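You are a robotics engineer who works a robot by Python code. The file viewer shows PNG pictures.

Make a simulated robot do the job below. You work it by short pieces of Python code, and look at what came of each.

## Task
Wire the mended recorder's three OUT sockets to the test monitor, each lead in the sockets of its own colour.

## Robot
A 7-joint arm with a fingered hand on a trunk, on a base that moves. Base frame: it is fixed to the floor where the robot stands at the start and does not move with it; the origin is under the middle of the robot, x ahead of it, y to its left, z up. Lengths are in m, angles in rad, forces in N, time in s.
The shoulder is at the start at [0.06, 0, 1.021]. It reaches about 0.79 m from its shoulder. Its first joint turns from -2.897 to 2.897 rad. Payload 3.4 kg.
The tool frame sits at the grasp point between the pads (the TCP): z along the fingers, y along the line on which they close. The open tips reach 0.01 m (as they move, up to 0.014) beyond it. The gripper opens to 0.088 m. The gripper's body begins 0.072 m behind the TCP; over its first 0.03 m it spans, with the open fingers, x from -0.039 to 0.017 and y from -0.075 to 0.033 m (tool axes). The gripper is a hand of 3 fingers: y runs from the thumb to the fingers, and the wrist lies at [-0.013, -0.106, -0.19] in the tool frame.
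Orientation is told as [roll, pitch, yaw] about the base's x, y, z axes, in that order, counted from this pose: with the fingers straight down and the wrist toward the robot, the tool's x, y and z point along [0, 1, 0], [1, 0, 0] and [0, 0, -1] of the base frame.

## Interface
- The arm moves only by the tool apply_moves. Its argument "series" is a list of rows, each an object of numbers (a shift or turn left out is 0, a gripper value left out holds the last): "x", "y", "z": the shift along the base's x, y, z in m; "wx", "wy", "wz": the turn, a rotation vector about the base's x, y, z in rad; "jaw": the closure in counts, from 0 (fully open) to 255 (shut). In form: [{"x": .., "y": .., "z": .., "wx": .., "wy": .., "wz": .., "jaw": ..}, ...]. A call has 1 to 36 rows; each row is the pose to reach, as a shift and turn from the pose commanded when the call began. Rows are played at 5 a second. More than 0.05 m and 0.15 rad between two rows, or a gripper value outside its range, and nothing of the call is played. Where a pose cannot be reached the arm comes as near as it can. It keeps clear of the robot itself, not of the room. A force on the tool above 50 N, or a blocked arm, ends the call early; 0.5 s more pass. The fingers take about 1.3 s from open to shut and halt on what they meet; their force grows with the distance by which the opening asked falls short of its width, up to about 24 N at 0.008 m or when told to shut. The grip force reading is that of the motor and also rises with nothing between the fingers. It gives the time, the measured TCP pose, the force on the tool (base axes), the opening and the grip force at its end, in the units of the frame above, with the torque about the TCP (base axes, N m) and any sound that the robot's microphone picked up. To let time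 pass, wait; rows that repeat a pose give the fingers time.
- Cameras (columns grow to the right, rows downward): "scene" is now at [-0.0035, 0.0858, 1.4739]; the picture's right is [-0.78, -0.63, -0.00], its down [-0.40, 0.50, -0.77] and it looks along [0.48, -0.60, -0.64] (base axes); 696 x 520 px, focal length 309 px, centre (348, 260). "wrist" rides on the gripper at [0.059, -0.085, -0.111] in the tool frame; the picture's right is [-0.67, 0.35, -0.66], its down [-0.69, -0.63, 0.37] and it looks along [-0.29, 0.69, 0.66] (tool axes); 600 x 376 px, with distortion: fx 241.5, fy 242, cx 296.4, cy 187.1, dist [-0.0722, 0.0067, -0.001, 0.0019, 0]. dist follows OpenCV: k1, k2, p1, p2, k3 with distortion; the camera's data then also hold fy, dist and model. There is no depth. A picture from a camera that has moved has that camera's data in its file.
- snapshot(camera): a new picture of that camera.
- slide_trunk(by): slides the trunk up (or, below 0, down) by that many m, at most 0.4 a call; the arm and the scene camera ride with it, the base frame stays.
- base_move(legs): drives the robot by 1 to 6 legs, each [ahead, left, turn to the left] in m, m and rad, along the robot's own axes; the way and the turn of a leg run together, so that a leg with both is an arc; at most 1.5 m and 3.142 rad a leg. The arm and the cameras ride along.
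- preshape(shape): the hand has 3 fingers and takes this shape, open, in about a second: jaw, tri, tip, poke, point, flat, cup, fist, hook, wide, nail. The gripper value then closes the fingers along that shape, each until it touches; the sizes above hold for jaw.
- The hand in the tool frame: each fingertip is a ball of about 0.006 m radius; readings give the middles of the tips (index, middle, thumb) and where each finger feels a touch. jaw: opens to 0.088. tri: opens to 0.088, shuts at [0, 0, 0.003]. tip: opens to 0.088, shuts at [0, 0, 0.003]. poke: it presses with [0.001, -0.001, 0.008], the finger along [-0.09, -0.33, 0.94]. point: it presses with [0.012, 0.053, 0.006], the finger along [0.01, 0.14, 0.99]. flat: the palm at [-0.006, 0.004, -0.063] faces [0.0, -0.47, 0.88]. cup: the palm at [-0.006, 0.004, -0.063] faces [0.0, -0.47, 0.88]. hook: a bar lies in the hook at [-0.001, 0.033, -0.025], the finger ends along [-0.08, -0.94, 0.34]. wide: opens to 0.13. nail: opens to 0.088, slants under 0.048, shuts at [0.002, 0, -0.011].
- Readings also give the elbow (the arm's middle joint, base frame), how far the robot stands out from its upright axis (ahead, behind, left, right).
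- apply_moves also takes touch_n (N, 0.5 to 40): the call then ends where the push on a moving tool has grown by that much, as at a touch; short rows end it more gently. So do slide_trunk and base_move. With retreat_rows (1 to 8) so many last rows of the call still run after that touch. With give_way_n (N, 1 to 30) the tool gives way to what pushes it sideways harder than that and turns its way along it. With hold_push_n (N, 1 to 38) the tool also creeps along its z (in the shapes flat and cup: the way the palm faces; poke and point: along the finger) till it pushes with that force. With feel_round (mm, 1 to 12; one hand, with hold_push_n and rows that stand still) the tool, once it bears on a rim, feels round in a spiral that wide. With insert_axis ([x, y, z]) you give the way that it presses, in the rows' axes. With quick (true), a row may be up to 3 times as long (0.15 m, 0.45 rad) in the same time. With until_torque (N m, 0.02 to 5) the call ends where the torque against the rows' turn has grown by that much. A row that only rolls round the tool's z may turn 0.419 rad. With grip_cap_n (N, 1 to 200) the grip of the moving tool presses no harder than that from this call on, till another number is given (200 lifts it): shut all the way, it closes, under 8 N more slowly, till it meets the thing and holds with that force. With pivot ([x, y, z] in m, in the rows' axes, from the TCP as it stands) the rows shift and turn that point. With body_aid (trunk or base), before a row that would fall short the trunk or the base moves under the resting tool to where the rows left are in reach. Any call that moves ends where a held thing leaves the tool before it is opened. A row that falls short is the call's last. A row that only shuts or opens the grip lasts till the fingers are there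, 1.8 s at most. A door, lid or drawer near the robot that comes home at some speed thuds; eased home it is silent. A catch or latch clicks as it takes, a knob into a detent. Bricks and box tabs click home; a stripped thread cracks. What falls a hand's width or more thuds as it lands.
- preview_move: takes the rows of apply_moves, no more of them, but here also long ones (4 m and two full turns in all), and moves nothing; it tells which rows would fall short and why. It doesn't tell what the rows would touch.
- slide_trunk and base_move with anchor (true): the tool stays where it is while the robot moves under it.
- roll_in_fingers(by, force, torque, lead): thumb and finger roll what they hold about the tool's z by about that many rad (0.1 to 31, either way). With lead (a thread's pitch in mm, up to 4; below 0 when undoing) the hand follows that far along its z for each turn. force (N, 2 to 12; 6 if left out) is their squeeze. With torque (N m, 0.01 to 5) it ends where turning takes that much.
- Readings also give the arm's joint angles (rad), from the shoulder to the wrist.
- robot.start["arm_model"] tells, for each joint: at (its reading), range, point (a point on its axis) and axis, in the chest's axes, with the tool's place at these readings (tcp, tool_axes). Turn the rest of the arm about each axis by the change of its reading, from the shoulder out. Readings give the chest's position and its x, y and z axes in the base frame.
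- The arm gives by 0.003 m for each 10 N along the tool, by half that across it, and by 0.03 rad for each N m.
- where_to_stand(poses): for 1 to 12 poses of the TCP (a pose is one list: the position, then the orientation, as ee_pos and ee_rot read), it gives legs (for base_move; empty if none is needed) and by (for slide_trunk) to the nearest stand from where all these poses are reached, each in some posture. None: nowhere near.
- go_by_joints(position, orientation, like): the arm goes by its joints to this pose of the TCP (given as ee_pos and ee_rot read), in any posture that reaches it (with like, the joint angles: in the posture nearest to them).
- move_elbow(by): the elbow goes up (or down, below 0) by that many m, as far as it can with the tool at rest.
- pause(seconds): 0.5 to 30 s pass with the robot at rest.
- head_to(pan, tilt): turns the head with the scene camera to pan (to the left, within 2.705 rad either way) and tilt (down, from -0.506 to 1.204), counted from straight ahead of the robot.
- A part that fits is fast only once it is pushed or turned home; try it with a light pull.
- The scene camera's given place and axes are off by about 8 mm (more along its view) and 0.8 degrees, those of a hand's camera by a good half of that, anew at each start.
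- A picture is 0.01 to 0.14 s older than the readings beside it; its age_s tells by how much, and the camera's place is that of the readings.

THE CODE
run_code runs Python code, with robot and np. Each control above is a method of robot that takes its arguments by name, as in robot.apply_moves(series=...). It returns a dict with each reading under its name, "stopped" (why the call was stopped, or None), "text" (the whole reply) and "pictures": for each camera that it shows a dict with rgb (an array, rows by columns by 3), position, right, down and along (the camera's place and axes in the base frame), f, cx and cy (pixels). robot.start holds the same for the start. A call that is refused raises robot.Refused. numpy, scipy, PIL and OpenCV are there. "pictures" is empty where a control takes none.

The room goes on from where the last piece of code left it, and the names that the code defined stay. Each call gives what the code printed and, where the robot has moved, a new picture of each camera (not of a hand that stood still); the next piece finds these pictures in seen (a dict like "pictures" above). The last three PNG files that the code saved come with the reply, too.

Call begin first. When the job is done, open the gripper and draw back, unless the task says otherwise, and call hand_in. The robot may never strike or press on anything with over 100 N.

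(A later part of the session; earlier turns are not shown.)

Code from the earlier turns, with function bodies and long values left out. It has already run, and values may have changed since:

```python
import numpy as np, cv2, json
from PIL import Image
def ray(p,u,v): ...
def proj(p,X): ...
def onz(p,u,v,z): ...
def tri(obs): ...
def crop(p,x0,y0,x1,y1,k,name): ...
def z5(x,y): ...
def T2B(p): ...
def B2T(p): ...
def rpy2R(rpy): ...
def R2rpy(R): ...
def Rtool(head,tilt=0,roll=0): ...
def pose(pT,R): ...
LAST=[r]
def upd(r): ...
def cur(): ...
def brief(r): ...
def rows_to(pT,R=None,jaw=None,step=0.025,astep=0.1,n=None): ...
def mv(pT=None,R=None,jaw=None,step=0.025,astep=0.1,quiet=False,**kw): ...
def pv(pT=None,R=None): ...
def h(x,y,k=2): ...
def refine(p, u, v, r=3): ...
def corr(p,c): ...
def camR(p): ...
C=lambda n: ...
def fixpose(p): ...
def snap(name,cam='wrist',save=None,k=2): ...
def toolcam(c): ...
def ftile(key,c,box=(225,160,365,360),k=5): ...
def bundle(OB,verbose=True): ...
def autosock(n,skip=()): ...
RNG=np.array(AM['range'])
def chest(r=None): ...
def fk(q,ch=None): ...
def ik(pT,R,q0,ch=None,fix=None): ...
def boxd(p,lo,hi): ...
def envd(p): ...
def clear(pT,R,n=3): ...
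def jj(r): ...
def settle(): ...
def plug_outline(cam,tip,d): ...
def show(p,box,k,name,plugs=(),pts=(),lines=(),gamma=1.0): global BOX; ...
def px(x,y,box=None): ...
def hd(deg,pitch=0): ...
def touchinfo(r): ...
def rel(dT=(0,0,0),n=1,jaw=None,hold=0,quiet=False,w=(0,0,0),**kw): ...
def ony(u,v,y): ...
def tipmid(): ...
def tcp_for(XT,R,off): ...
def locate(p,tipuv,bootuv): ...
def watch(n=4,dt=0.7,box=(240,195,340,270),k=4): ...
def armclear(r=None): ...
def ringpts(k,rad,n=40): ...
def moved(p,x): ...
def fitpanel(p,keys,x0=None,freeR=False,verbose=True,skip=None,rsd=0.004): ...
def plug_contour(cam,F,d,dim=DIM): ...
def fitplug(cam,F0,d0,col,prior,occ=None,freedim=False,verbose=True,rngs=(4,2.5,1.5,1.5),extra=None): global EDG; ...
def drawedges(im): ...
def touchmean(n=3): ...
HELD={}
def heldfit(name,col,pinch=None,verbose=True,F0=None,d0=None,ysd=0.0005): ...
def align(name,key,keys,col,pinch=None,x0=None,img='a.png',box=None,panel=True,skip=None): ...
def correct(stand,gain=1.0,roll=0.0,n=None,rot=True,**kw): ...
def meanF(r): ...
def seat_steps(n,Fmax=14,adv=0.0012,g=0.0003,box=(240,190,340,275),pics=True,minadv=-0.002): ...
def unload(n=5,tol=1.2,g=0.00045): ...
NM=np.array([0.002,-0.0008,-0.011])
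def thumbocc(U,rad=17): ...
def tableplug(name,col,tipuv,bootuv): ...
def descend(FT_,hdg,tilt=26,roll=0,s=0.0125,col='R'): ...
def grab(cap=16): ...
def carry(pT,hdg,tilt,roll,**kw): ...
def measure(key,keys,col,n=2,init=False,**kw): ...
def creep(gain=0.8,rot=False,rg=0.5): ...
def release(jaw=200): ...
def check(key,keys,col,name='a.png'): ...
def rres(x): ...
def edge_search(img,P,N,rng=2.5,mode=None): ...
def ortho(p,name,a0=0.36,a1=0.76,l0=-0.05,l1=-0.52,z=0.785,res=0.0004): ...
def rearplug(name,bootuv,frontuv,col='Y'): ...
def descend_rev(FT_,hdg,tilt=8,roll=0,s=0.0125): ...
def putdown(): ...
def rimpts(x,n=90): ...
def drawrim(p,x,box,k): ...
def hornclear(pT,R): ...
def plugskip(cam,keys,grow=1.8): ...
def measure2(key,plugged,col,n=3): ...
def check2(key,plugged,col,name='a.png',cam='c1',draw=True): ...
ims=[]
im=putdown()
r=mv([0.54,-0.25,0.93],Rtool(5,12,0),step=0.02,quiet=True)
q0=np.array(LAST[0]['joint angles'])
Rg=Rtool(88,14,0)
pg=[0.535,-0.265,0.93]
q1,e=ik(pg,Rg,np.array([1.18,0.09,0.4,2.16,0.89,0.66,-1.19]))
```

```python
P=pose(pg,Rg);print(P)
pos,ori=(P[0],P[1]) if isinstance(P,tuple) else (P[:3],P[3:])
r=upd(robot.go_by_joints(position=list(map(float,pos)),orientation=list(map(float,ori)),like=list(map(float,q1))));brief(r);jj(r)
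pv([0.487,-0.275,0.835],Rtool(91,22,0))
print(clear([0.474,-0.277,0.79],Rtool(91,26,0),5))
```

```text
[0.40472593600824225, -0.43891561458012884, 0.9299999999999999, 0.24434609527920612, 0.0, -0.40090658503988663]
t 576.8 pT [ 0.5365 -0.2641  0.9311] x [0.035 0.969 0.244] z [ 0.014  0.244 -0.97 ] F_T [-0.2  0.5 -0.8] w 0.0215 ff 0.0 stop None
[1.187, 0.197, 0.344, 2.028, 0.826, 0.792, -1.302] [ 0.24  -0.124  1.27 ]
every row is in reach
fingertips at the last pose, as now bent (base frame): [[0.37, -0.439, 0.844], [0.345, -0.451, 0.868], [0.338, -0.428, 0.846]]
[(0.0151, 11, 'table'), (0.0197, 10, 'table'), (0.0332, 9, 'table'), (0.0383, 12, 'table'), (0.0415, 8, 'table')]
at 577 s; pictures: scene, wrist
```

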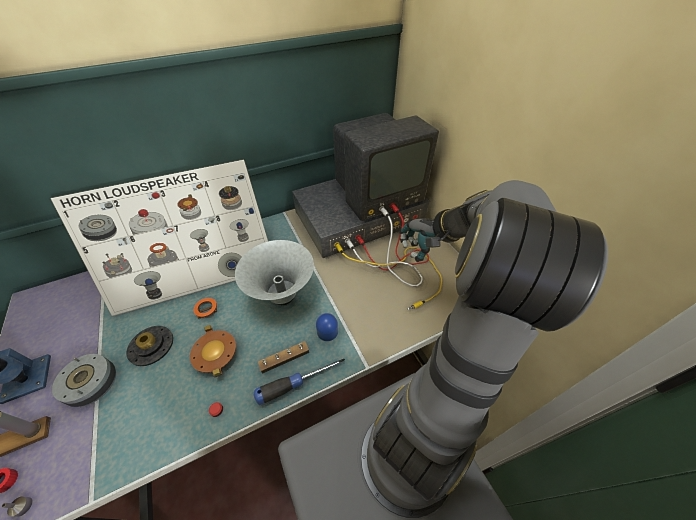

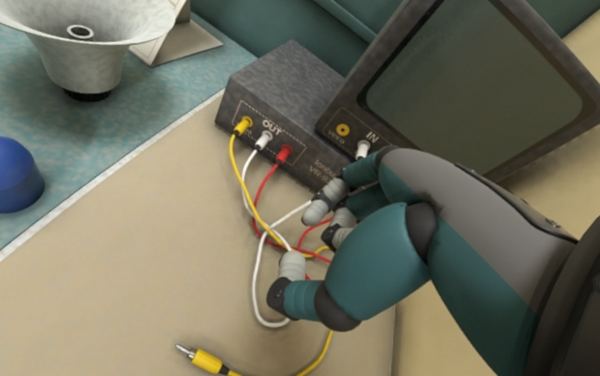

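```python
r=mv([0.478,-0.275,0.828],Rtool(91,22,0),step=0.015,touch_n=4);jj(r);print(armclear())
settle();snap('s1');show(C('s1'),(200,170,380,330),6,'a.png')
```

```text
t 582.1 pT [ 0.4766 -0.2755  0.8267] x [-0.02   0.929  0.369] z [-0.006  0.369 -0.929] F_T [ 0.3  0.3 -0.8] w 0.0215 ff 0.0 stop None
   | joints allow a turn about the tool's z of: [0.873, -2.618]
[1.321, 0.496, 0.284, 2.065, 0.894, 0.81, -1.67] [ 0.245 -0.196  1.236]
((0.081, 'wall'), [(0.0521, 11, 'table')])
at 583 s; pictures: scene, wrist, a.png
```

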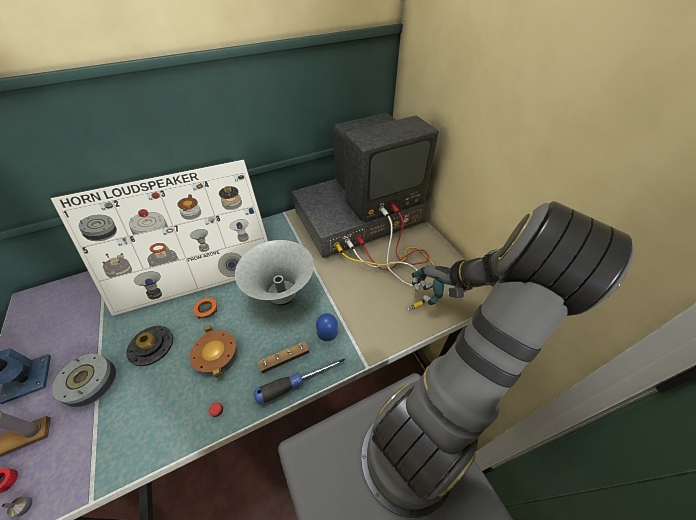

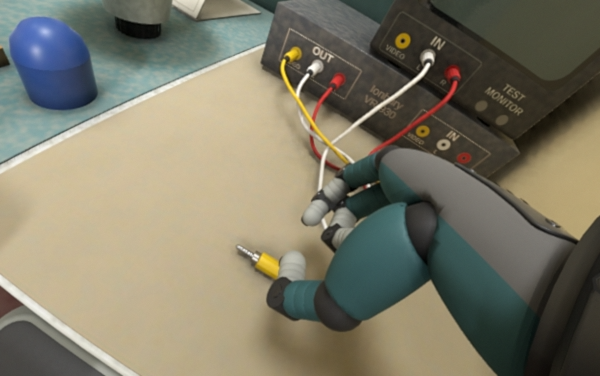

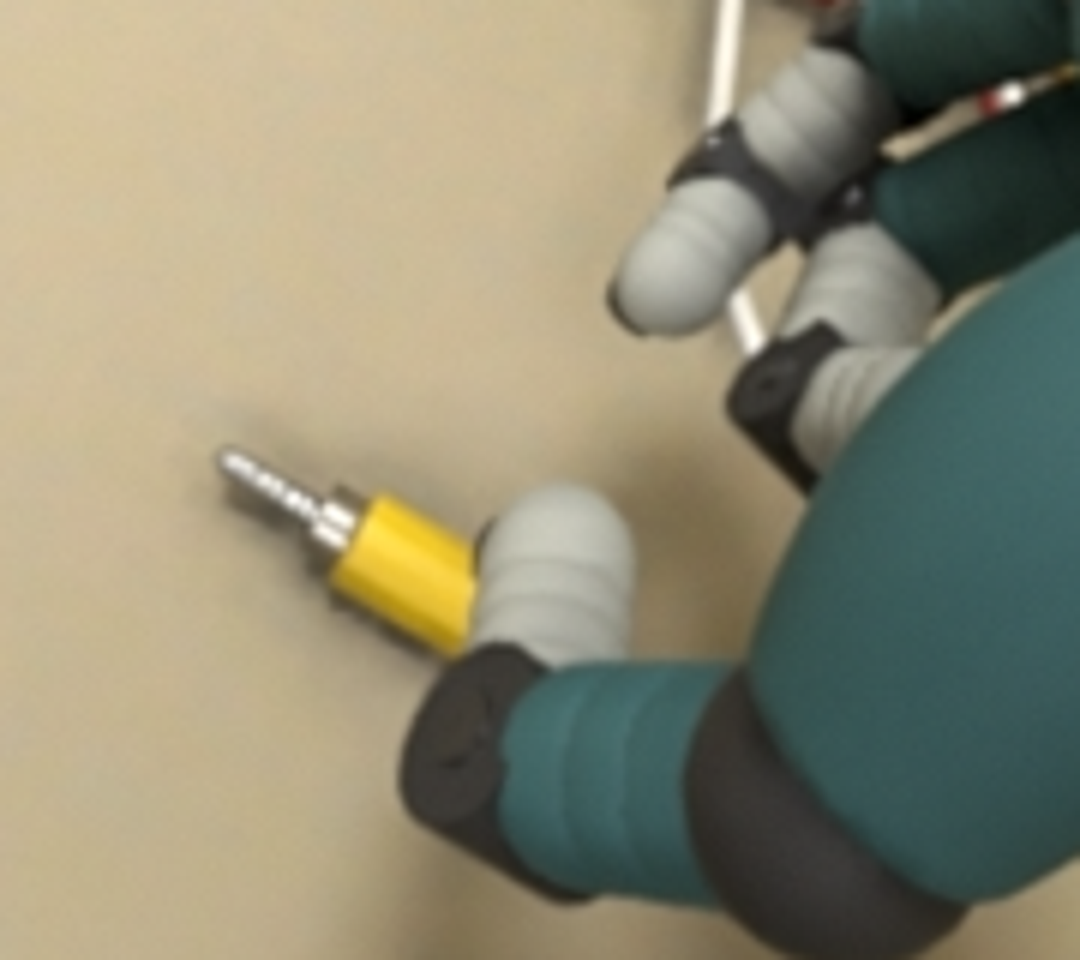

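```python
tipuv=px(220,452);axuv=px(470,612)
Ft,hdg=tableplug('s1','Y',tipuv,axuv)
d=hd(hdg);drawedges(show(C('s1'),(200,170,380,330),7,None,plugs=[(T2B(Ft)+d*0.0188,d)])).save('a.png')
```

```text
tip [ 0.4762 -0.246   0.788 ] len 0.0348 heading 88.3
plug F [ 0.3498 -0.4173  0.788 ] d [ 0.365  0.931 -0.   ] ddim [-0.02 -0.  ] rms 0.07 n 38 sd [0.0001 0.0001 0.0001 0.0108 0.0031]
front [ 0.476  -0.2645  0.788 ] heading 89.53381970863494
at 583 s; pictures: a.png
```

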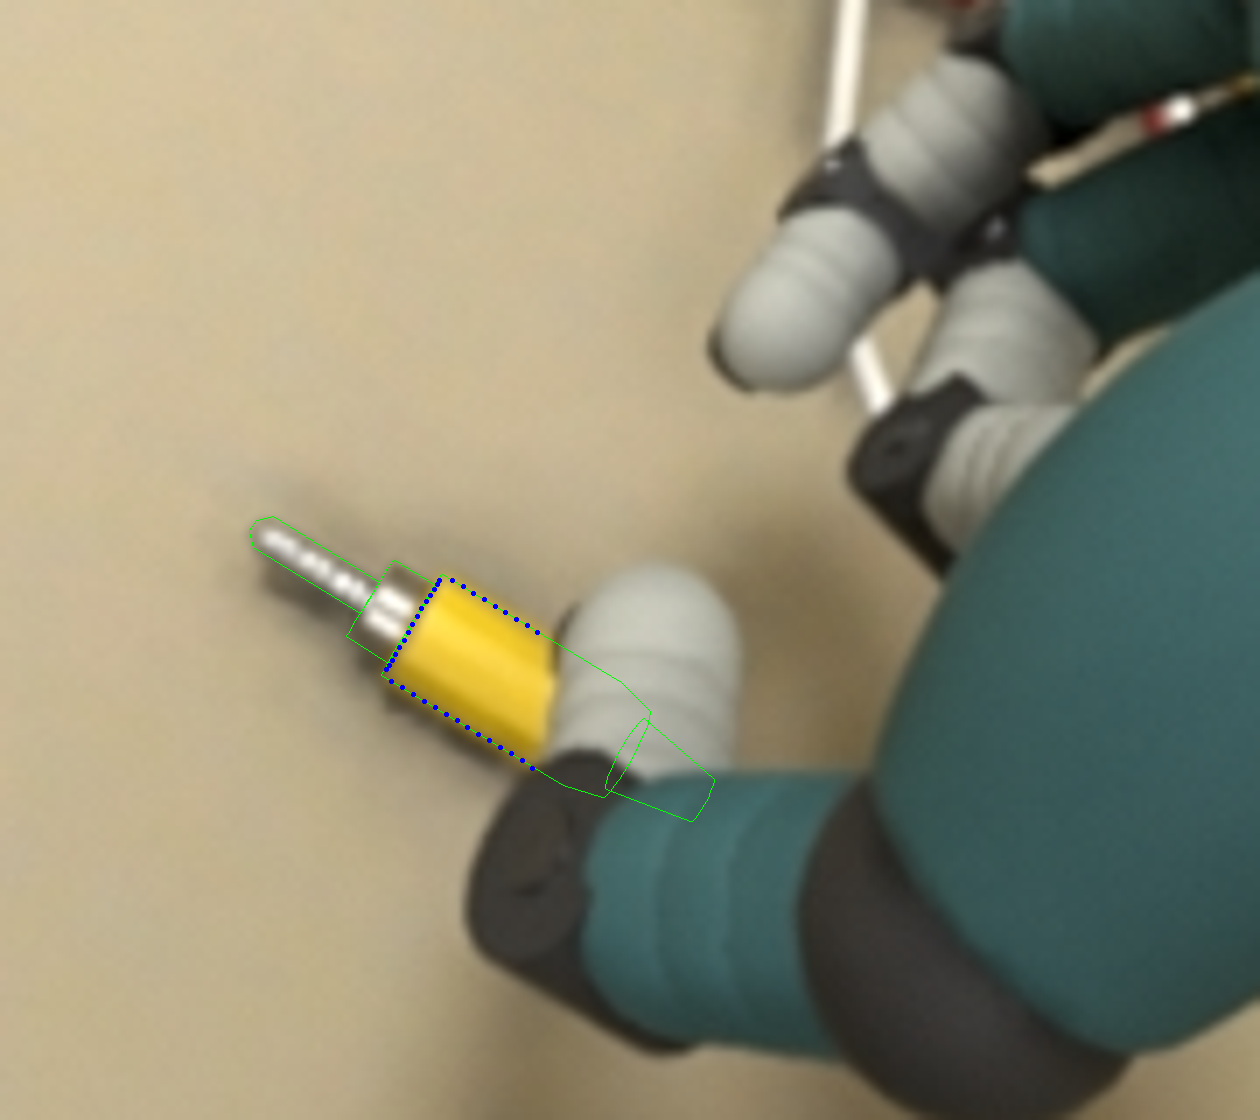

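```python
Rg=descend(Ft,hdg,col='Y');print(armclear())
```

```text
[1.319, 0.618, 0.272, 2.016, 0.906, 0.806, -1.67] [ 0.254 -0.218  1.215]
plug F [ 0.3492 -0.4171  0.788 ] d [ 0.351  0.936 -0.   ] ddim [-0.02 -0.06] rms 0.05 n 37 sd [0.0001 0.0001 0.0001 0.0105 0.0031]
t 587.9 pT [ 0.4767 -0.2734  0.7783] x [0.004 0.899 0.439] z [ 0.002  0.439 -0.899] F_T [0.2 0.5 0.6] w 0.021 ff 0.0 stop stopped in row 8: the force on the tool changed by as much as was asked; the commanded pose now lies on the row's line, as far along as the tool got
   | touch: [[-0.0024, 0.0128, -0.0047], -, -]
   | joints allow a turn about the tool's z of: [4.189, -2.618]
   | stopped in row 8: the force on the tool changed by as much as was asked; the commanded pose now lies on the row's line, as far along as the tool got
tips [[0.0016, 0.016, -0.0099], [-0.0077, -0.0041, -0.0403], [0.002, -0.0174, -0.0125]] touch [[-0.0024, 0.0128, -0.0047], None, None] mean None
pinch [ 0.4759 -0.2764  0.789 ] target [ 0.4755 -0.277   0.788 ]
((0.075, 'wall'), [(0.0033, 11, 'table')])
at 588 s; pictures: scene, wrist, a.png
```

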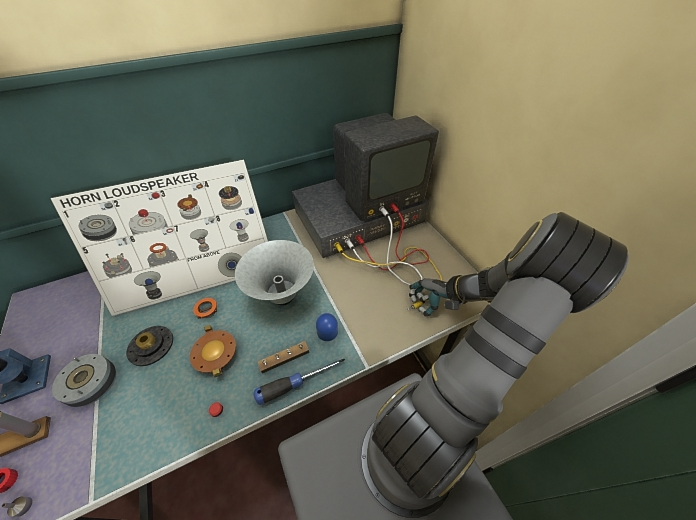

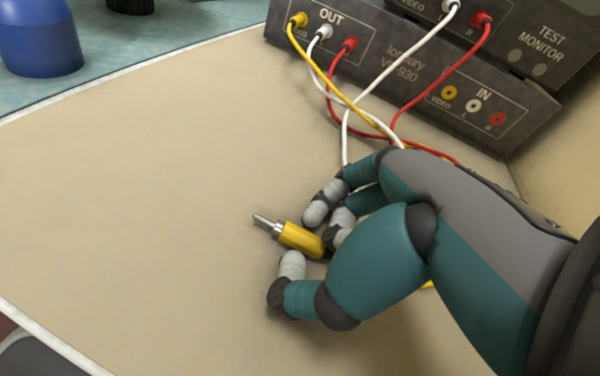

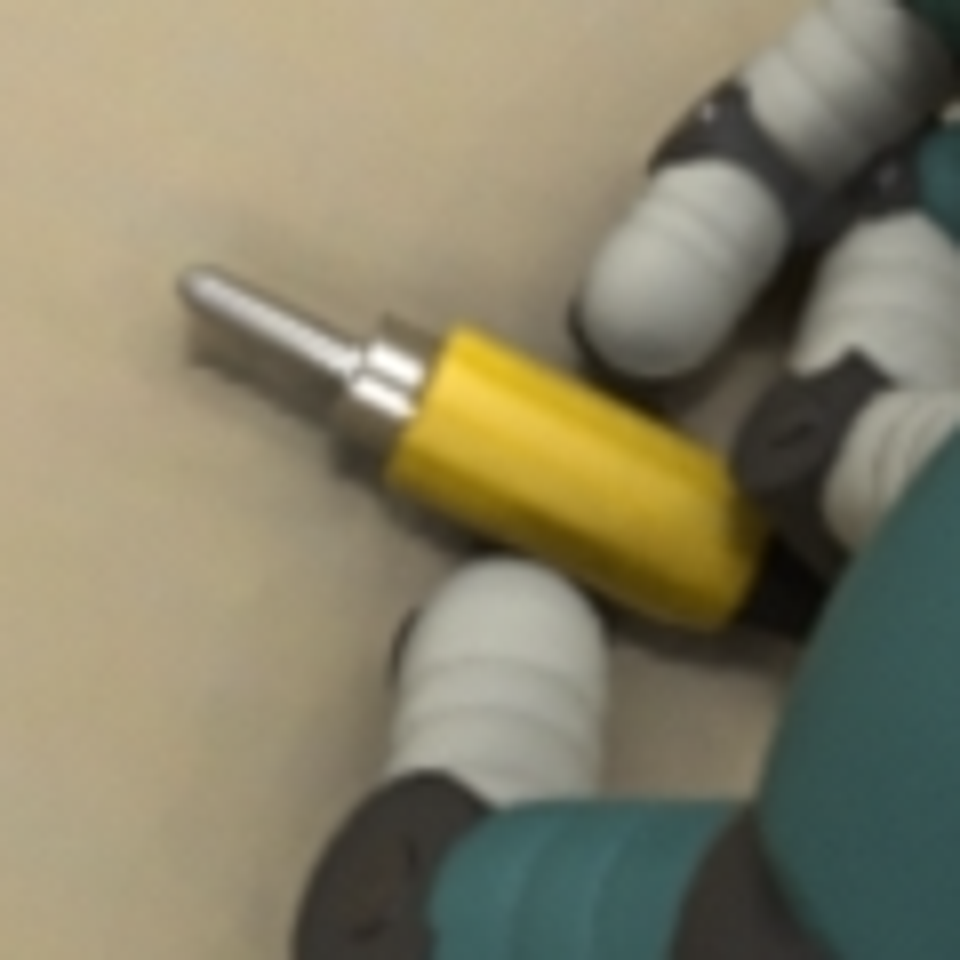

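```python
r=grab()
ims=[]
snap('t');ims.append(np.array(show(C('t'),(230,180,350,290),4,None)))
ims.append(carry([0.51,-0.272,0.825],75,26,0,touch_n=3))
ims.append(carry([0.555,-0.272,0.855],50,26,-3,touch_n=3))
Image.fromarray(np.hstack(ims)).save('a.png')
```

```text
t 590.2 pT [ 0.4767 -0.2733  0.778 ] x [0.007 0.899 0.439] z [ 0.001  0.439 -0.899] F_T [ 0.1 -0.2 -0.3] w 0.006 ff 7.2 stop None
   | mean force: [0.24, -0.08, 0.48]
   | touch: [[0.0028, 0.0033, -0.0101], -, [0.002, -0.0069, -0.0128]]
   | joints allow a turn about the tool's z of: [4.189, -2.618]
tips [[0.003, 0.0068, -0.0098], [-0.0072, -0.0031, -0.0452], [0.0019, -0.0115, -0.0115]] touch [[0.0028, 0.0033, -0.0101], None, [0.002, -0.0069, -0.0128]] mean [0.3 0.  0.5]
t 591.7 pT [ 0.4772 -0.272   0.7898] x [0.004 0.899 0.439] z [ 0.002  0.439 -0.899] F_T [-0.1 -0.1 -0.4] w 0.0057 ff 6.9 stop None
   | touch: [[0.0028, 0.0031, -0.0104], -, [0.002, -0.0069, -0.0111]]
   | joints allow a turn about the tool's z of: [0.873, -2.618]
tips [[0.003, 0.0068, -0.0098], [-0.0074, -0.0026, -0.0498], [0.0019, -0.0115, -0.0115]] touch [[0.0028, 0.0031, -0.0104], None, [0.002, -0.0069, -0.0111]] mean None
at [ 0.511 -0.27   0.814] F [ 0.   0.2 -0.6] w 0.0057 ff 7.4 [1.323, 0.525, 0.354, 2.129, 1.162, 0.616, -1.628] [ 0.25 -0.2   1.23] ((0.108, 'wall'), [(0.0394, 11, 'table')])
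at [ 0.558 -0.27   0.845] F [-0.2 -0.8 -1.2] w 0.0056 ff 7.4 [1.274, 0.374, 0.489, 2.285, 2.009, 0.342, -1.962] [ 0.25 -0.16  1.25] ((0.164, 'table'), [(0.068, 11, 'table')])
at 597 s; pictures: scene, wrist, a.png
```

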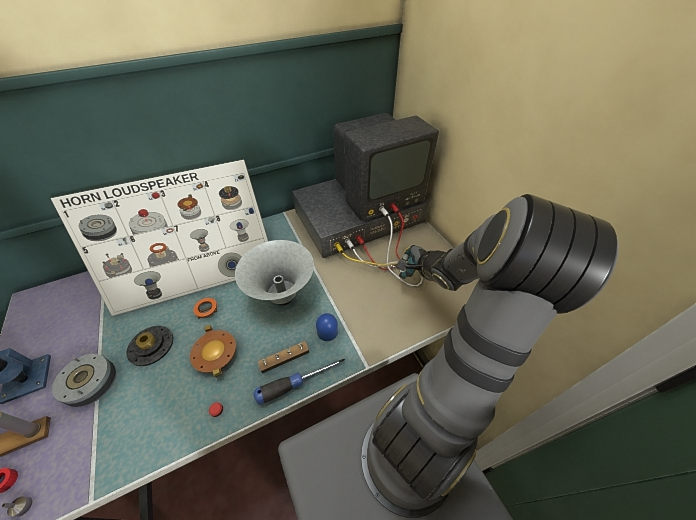

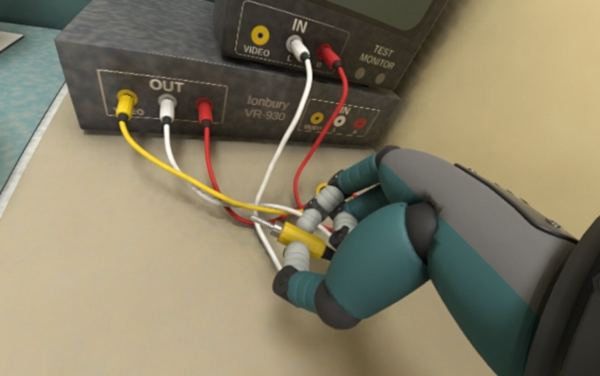

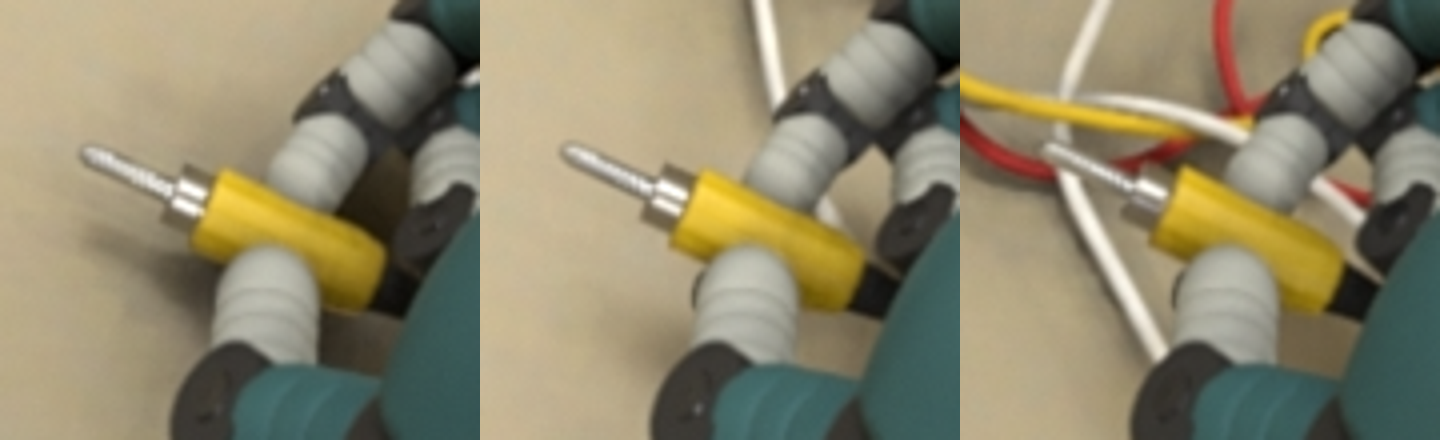

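```python
ims=[]
ims.append(carry([0.60,-0.274,0.885],25,26,-9,touch_n=3))
q=LAST[0]['joint angles']
if abs(q[4])>2.6 or q[0]>1.0:
    r=upd(robot.move_elbow(by=0.05));jj(r)
ims.append(carry([0.635,-0.277,0.90],8,26,-13,touch_n=3))
Image.fromarray(np.hstack(ims)).save('a.png')
```

```text
at [ 0.603 -0.275  0.874] F [ 0.1 -0.5  0. ] w 0.0055 ff 7.2 [-0.401, 0.45, -0.953, 2.295, 2.866, 0.335, -1.908] [ 0.33 -0.03  1.25] ((0.162, 'blue'), [(0.0936, 11, 'table')])
[-0.403, 0.452, -0.953, 2.295, 2.868, 0.337, -1.909] [ 0.329 -0.027  1.249]
at [ 0.64 -0.28  0.89] F [ 0.3 -0.7  0.3] w 0.0055 ff 7.2 [-0.74, 0.801, -1.204, 2.114, 2.878, 0.031, -1.395] [0.37 0.06 1.19] ((0.122, 'horn'), [(0.0858, 10, 'mon')])
at 602 s; pictures: scene, wrist, a.png
```

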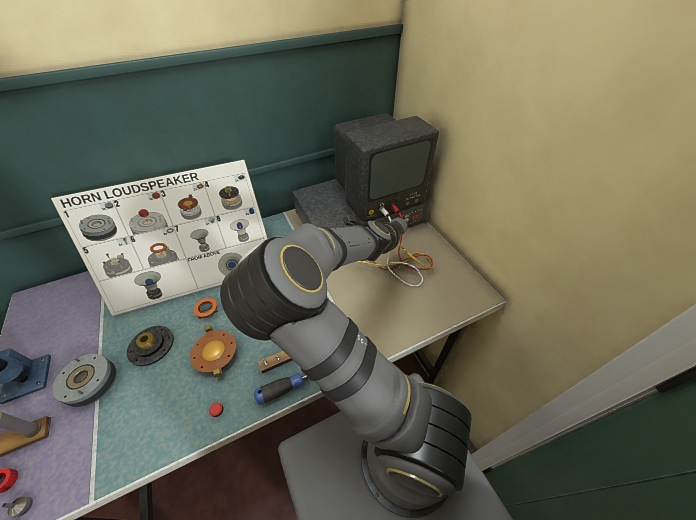

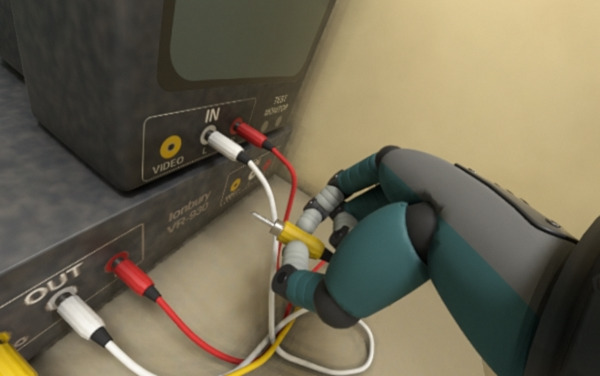

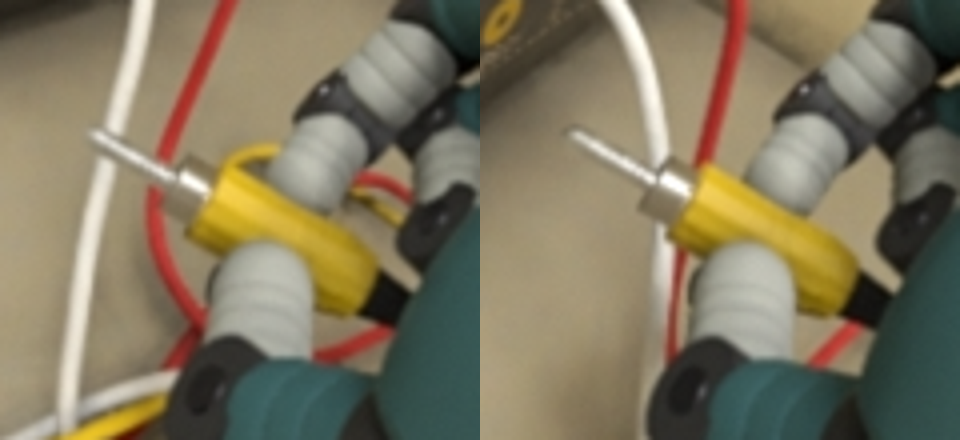

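```python
r=upd(robot.move_elbow(by=0.05));jj(r);brief(r);print(r['text'][:200])
e=measure2('mY',['mW','mR'],'Y') if False else None
tm=touchmean(2);snap('i')
d0=np.array([np.cos(np.radians(25)),0,np.sin(np.radians(25))]);HELD.update(F=tm.mean(0)+d0*0.012,d=d0)
print(heldfit('i','Y',tm.mean(0)))
q0=np.array(LAST[0]['joint angles'])
Rg=Rtool(-0.7,26,-15)
for fx in (-1.2,-0.9,-0.6,-0.3,0,0.3):
    q1,e=ik(tcp_for(np.array([0.70,-0.2787,0.8995]),Rg,NM),Rg,np.array([0,0.6,fx,1.9,2.2,-0.5,-0.6]),fix=fx);print(fx,q1.round(2),round(e,3),B2T(fk(q1)[2][3]).round(2))
```

```text
[-0.74, 0.803, -1.204, 2.114, 2.878, 0.033, -1.395] [0.369 0.057 1.195]
t 602.5 pT [ 0.6403 -0.2802  0.8903] x [0.879 0.225 0.421] z [ 0.456 -0.135 -0.88 ] F_T [ 0.7  0.3 -0.8] w 0.0055 ff 7.2 stop None
   | touch: [[0.0027, 0.0038, -0.01], -, [0.0027, -0.0067, -0.0111]]
   | out of reach, approached as far as the arm can: row 1
t: 602.5
ee_pos: [0.4976, -0.4908, 0.8903]
ee_rot: [0.446, -0.223, -1.791]
force: [0.7, 0.0, -0.8]
ft_torque: [0.01, -0.03, 0.02]
width: 0.0055
finger_force: 7.2
shape: nail
fingertips: [[0.003, 0.006
plug F [ 0.0137 -0.0022 -0.0057] d [ 0.947 -0.062  0.315] ddim [-0.18  0.08] rms 0.13 n 35 sd [0.0005 0.0006 0.0008 0.0088 0.0367]
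(array([ 0.0137, -0.0022, -0.0057]), array([ 0.947 , -0.0625,  0.3151]))
-1.2 [-0.62  0.97 -1.09  1.76  2.86 -0.27 -1.18] 0.057 [0.4  0.05 1.15]
-0.9 [-0.5   0.83 -0.9   1.76  2.34 -0.35 -0.79] 0.0 [0.4  0.02 1.18]
-0.6 [-0.28  0.69 -0.6   1.76  1.95 -0.5  -0.56] 0.0 [ 0.39 -0.02  1.2 ]
-0.3 [-0.04  0.62 -0.3   1.76  1.75 -0.63 -0.49] 0.0 [ 0.38 -0.05  1.21]
0 [ 0.2   0.6  -0.    1.76  1.62 -0.76 -0.46] 0.0 [ 0.37 -0.09  1.22]
0.3 [ 0.45  0.62  0.3   1.76  1.5  -0.88 -0.47] 0.0 [ 0.37 -0.12  1.21]
at 604 s; pictures: scene, wrist
```

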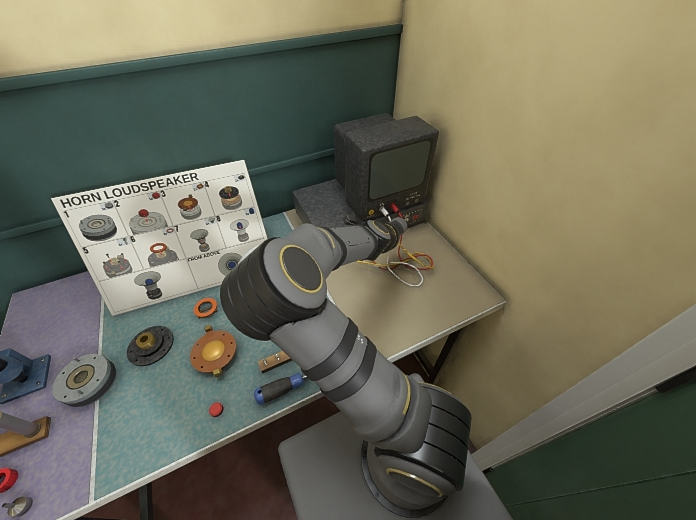

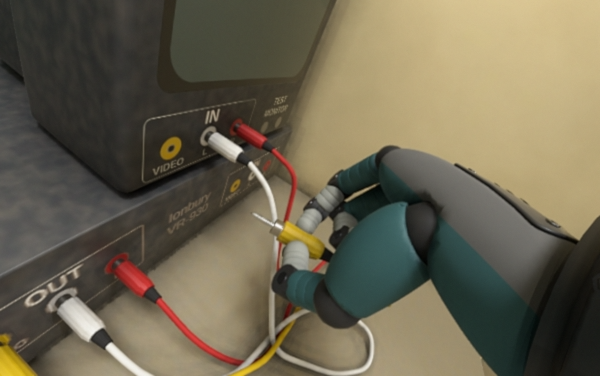

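```python
im=carry([0.65,-0.277,0.90],0,21,-15,touch_n=3)
r=upd(robot.move_elbow(by=0.05));jj(r);brief(r);print(armclear())
e=measure2('mY',['mW','mR'],'Y')
```

```text
at [ 0.651 -0.279  0.888] F [ 0.1 -0.7 -0.3] w 0.0055 ff 7.9 [-0.73, 0.885, -1.157, 1.95, 2.81, -0.265, -1.222] [0.38 0.07 1.17] ((0.092, 'horn'), [(0.0758, 11, 'rec')])
[-0.396, 0.586, -0.705, 1.95, 1.937, -0.497, -0.583] [ 0.362 -0.009  1.222]
t 606.2 pT [ 0.6507 -0.2791  0.8884] x [0.932 0.096 0.351] z [ 0.364 -0.243 -0.899] F_T [-0.6  0.7  0. ] w 0.0055 ff 7.0 stop None
   | touch: [[0.0027, 0.0034, -0.0102], -, [0.0033, -0.0077, -0.0107]]
((0.094, 'horn'), [(0.0758, 11, 'rec')])
plug F [ 0.0136 -0.0022 -0.0058] d [ 0.954 -0.061  0.293] ddim [-0.21  0.01] rms 0.1 n 33 sd [0.0005 0.0006 0.0008 0.0085 0.0331]
panel dT mm [0.46 0.05 0.14] rot [ 0.0001 -0.0015 -0.0011] dR 0.03 sd [0.62 0.6  0.82] rms 0.14 n 99
socket - tip: ahead 55.4 left -5.2 up 0.7 mm; heading 5.2 pitch 3.3
at 608 s; pictures: scene, wrist, a.png
```

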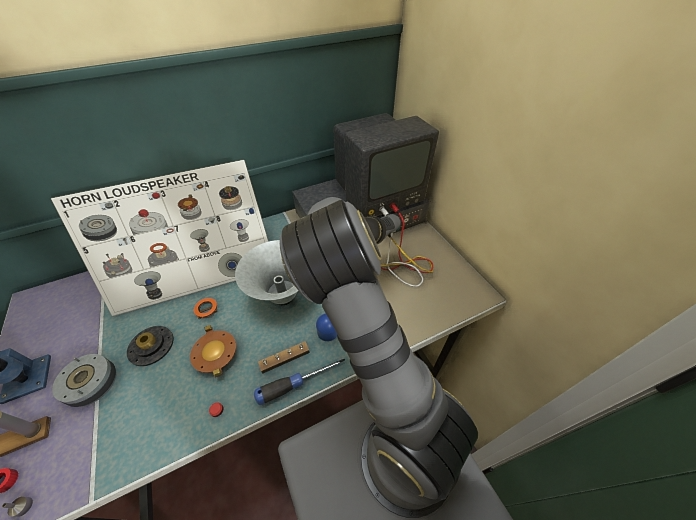

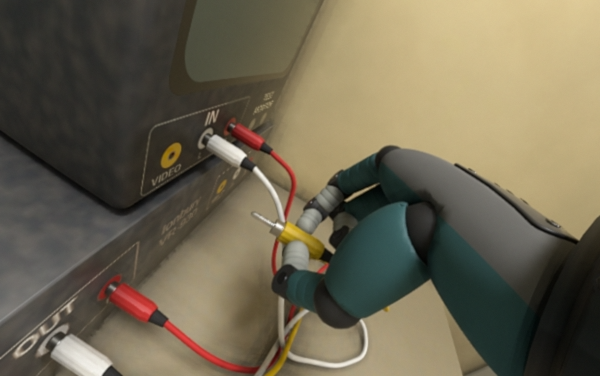

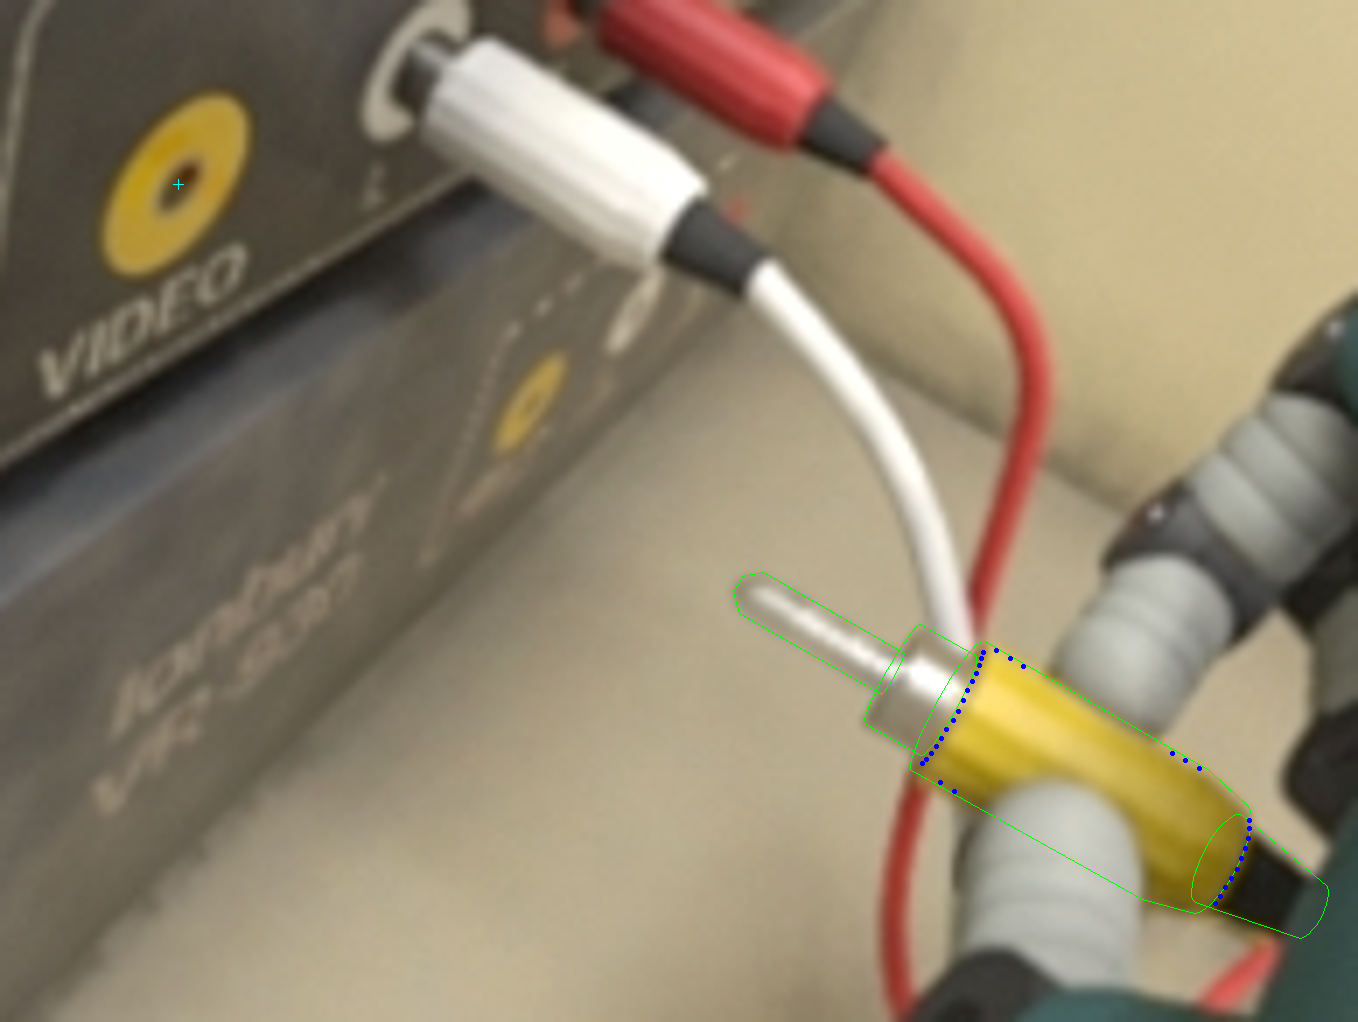

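```python
r=correct(0.022,gain=0.7,touch_n=2.5);jj(r)
e=measure2('mY',['mW','mR'],'Y');print(armclear())
```

```text
clear there [(0.0409, 11, 'mon'), (0.0434, 11, 'rec')] seated [(0.0051, 11, 'mon'), (0.0087, 10, 'mon')]
t 609.7 pT [ 0.6843 -0.282   0.8905] x [0.949 0.032 0.313] z [ 0.31  -0.26  -0.914] F_T [-1.   0.8  0.1] w 0.0055 ff 7.2 stop None
   | touch: [[0.003, 0.0039, -0.0096], -, [0.0026, -0.0066, -0.0109]]
   | joints allow a turn about the tool's z of: [4.712, -0.349]
tips [[0.003, 0.0068, -0.0098], [-0.0074, -0.0026, -0.0498], [0.0031, -0.0107, -0.0121]] touch [[0.003, 0.0039, -0.0096], None, [0.0026, -0.0066, -0.0109]] mean None
[-0.258, 0.668, -0.559, 1.721, 2.154, -0.641, -0.813] [ 0.381 -0.025  1.207]
plug F [ 0.0127 -0.0026 -0.0056] d [ 0.944 -0.096  0.316] ddim [-0.12 -0.04] rms 0.1 n 33 sd [0.0005 0.0006 0.0008 0.0087 0.0326]
panel dT mm [-0.89 -0.37 -0.32] rot [ 0.     -0.0009  0.002 ] dR 0.07 sd [0.39 0.96 1.07] rms 0.16 n 68
socket - tip: ahead 23.0 left -1.0 up 0.6 mm; heading 3.2 pitch -1.0
((0.091, 'horn'), [(0.0399, 11, 'mon')])
at 611 s; pictures: scene, wrist, a.png
```

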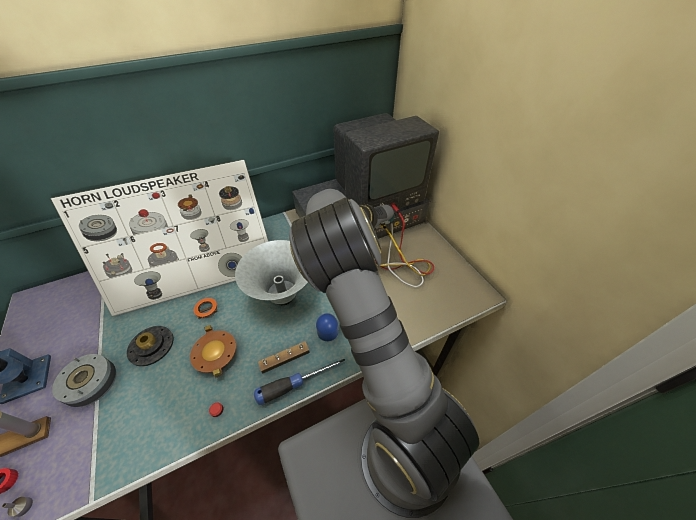

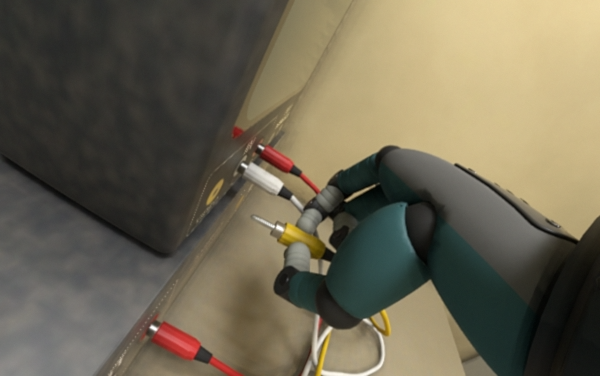

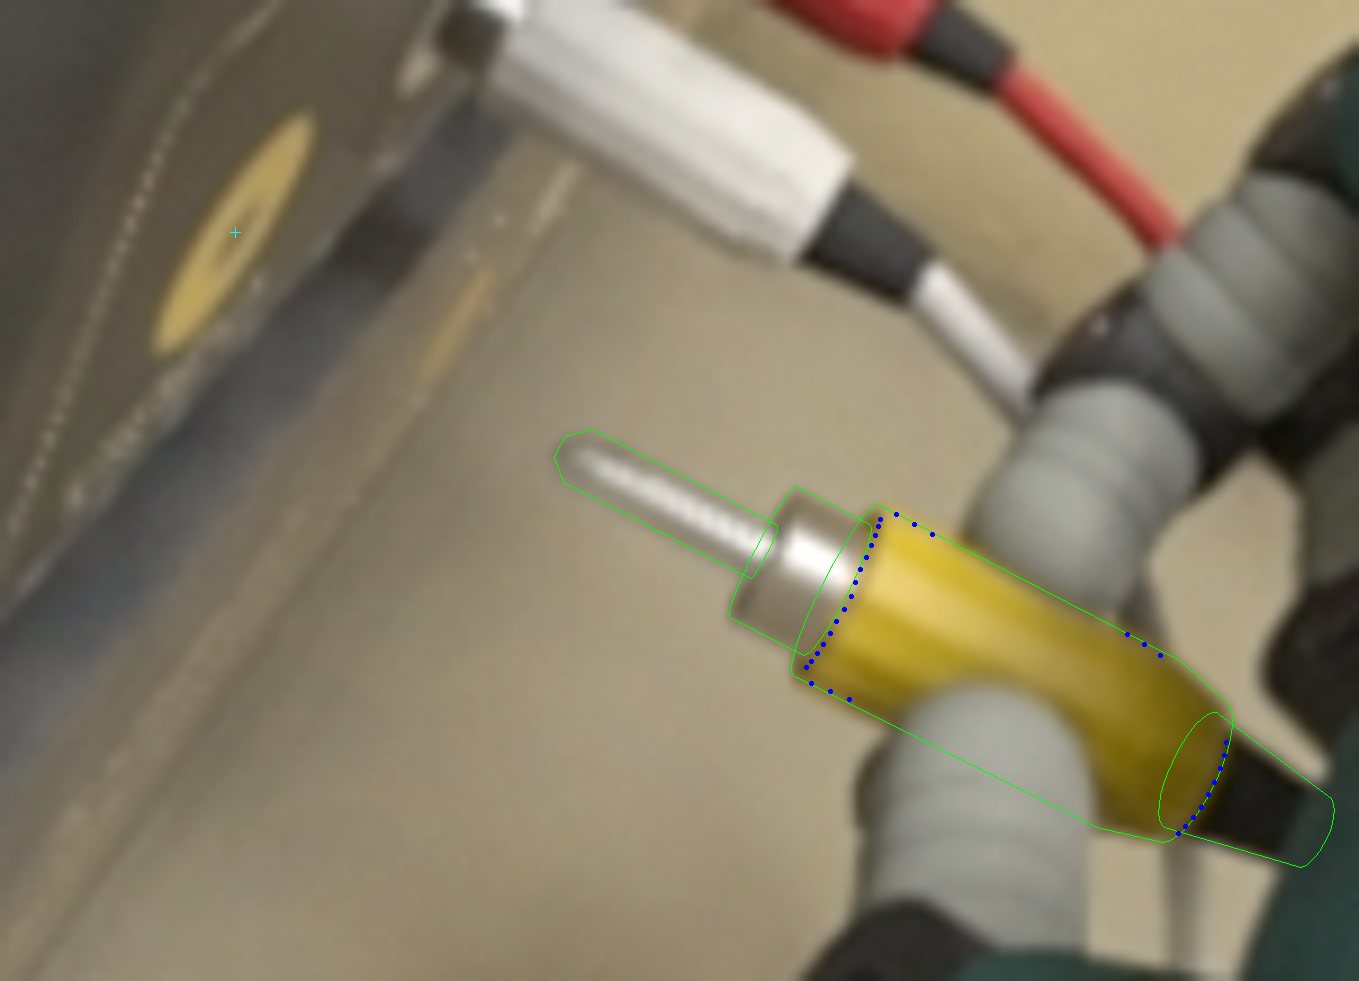

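```python
r=correct(0.012,gain=0.5,touch_n=2.5);jj(r)
e=measure2('mY',['mW','mR'],'Y');print(armclear())
```

```text
clear there [(0.0281, 11, 'mon'), (0.0322, 12, 'mon')] seated [(0.0023, 11, 'mon'), (0.0076, 10, 'mon')]
t 612.3 pT [ 0.6949 -0.2842  0.8922] x [0.948 0.01  0.319] z [ 0.31  -0.273 -0.911] F_T [0.3 0.3 0.2] w 0.0053 ff 7.4 stop None
   | touch: [[0.0024, 0.004, -0.0101], -, [0.0023, -0.007, -0.0105]]
   | joints allow a turn about the tool's z of: [1.92, -0.524]
tips [[0.003, 0.0068, -0.0098], [-0.0074, -0.0026, -0.0498], [0.0013, -0.011, -0.0122]] touch [[0.0024, 0.004, -0.0101], None, [0.0023, -0.007, -0.0105]] mean None
[-0.237, 0.707, -0.536, 1.651, 2.189, -0.681, -0.824] [ 0.387 -0.024  1.198]
plug F [ 0.0135 -0.002  -0.0063] d [ 0.959 -0.05   0.278] ddim [-0.36 -0.03] rms 0.1 n 33 sd [0.0005 0.0006 0.0008 0.0099 0.0332]
panel dT mm [-3.2  -0.63  1.39] rot [ 0.006  -0.0307  0.0014] dR 2.52 sd [0.63 1.34 1.92] rms 0.35 n 63
socket - tip: ahead 11.4 left 2.4 up -3.7 mm; heading -0.3 pitch 4.0
((0.088, 'horn'), [(0.0281, 11, 'mon')])
at 614 s; pictures: scene, wrist, a.png
```

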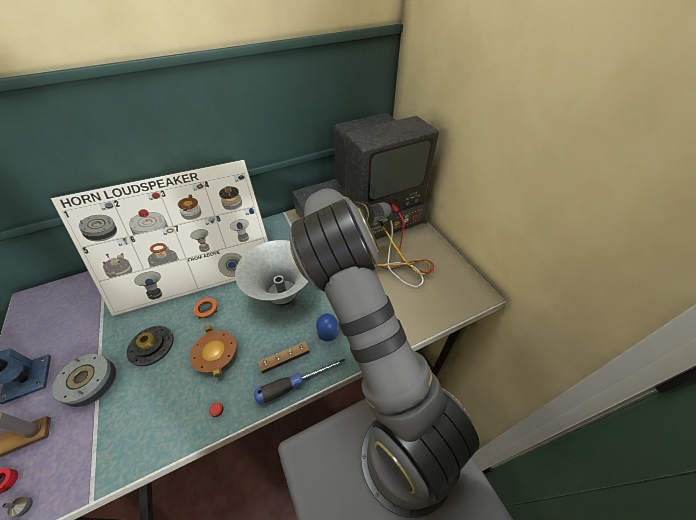

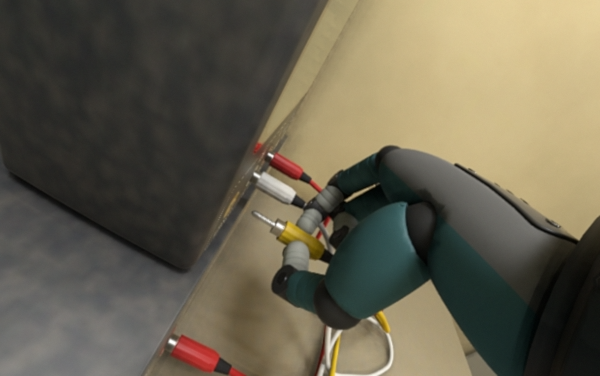

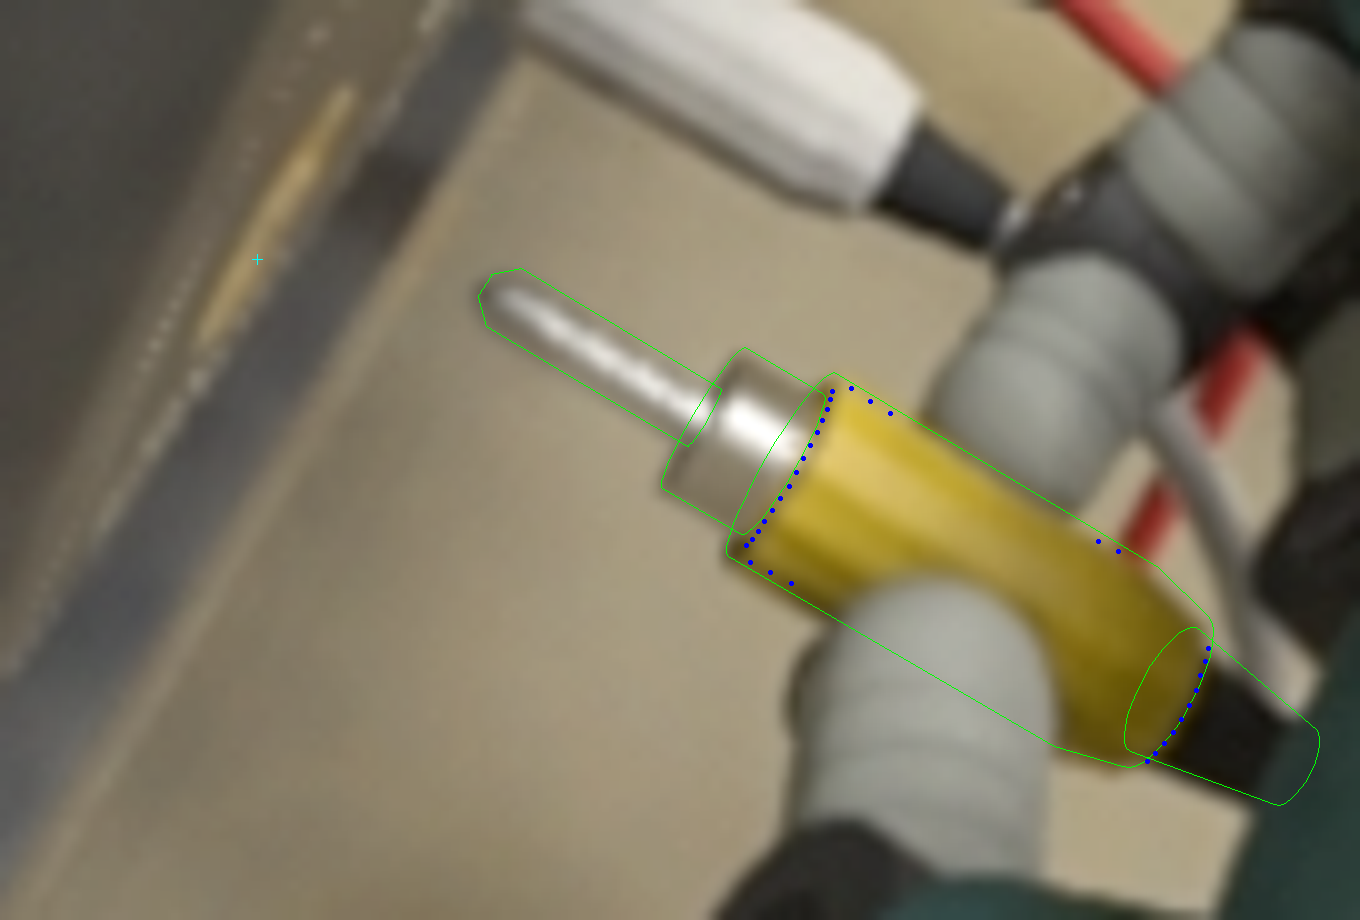

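```python
E=[]
for i in range(3):
    tm=touchmean(2);snap('i')
    e,dW=align('i','mY',['mY'],'Y',tm.mean(0),panel=False);E.append(e)
    print(LAST[0]['fingertips'],B2T(LAST[0]['ee_pos']))
print(np.mean(E,0))
```

```text
plug F [ 0.0135 -0.002  -0.0063] d [ 0.959 -0.049  0.277] ddim [-0.33 -0.03] rms 0.1 n 33 sd [0.0005 0.0006 0.0008 0.0097 0.0327]
socket - tip: ahead 11.0 left 2.3 up -2.9 mm; heading -0.4 pitch 2.3
[[0.003, 0.0068, -0.0098], [-0.0074, -0.0026, -0.0498], [0.0029, -0.0123, -0.0116]] [ 0.6949 -0.2843  0.8922]
plug F [ 0.0138 -0.0024 -0.0068] d [ 0.963 -0.052  0.263] ddim [-0.36 -0.04] rms 0.11 n 31 sd [0.0005 0.0006 0.0008 0.0099 0.0332]
socket - tip: ahead 10.8 left 1.7 up -3.7 mm; heading -0.0 pitch 3.1
[[0.003, 0.0068, -0.0098], [-0.0074, -0.0026, -0.0498], [0.0029, -0.0123, -0.0116]] [ 0.6949 -0.2843  0.8922]
plug F [ 0.0132 -0.0029 -0.0058] d [ 0.949 -0.086  0.304] ddim [-0.23 -0.05] rms 0.08 n 34 sd [0.0005 0.0006 0.0008 0.009  0.0336]
socket - tip: ahead 11.0 left 1.1 up -1.5 mm; heading 1.2 pitch 0.2
[[0.003, 0.0068, -0.0098], [-0.0074, -0.0026, -0.0498], [0.0011, -0.0118, -0.0109]] [ 0.6949 -0.2843  0.8922]
[ 0.0109  0.0017 -0.0027]
at 617 s; pictures: scene, wrist, a.png
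```

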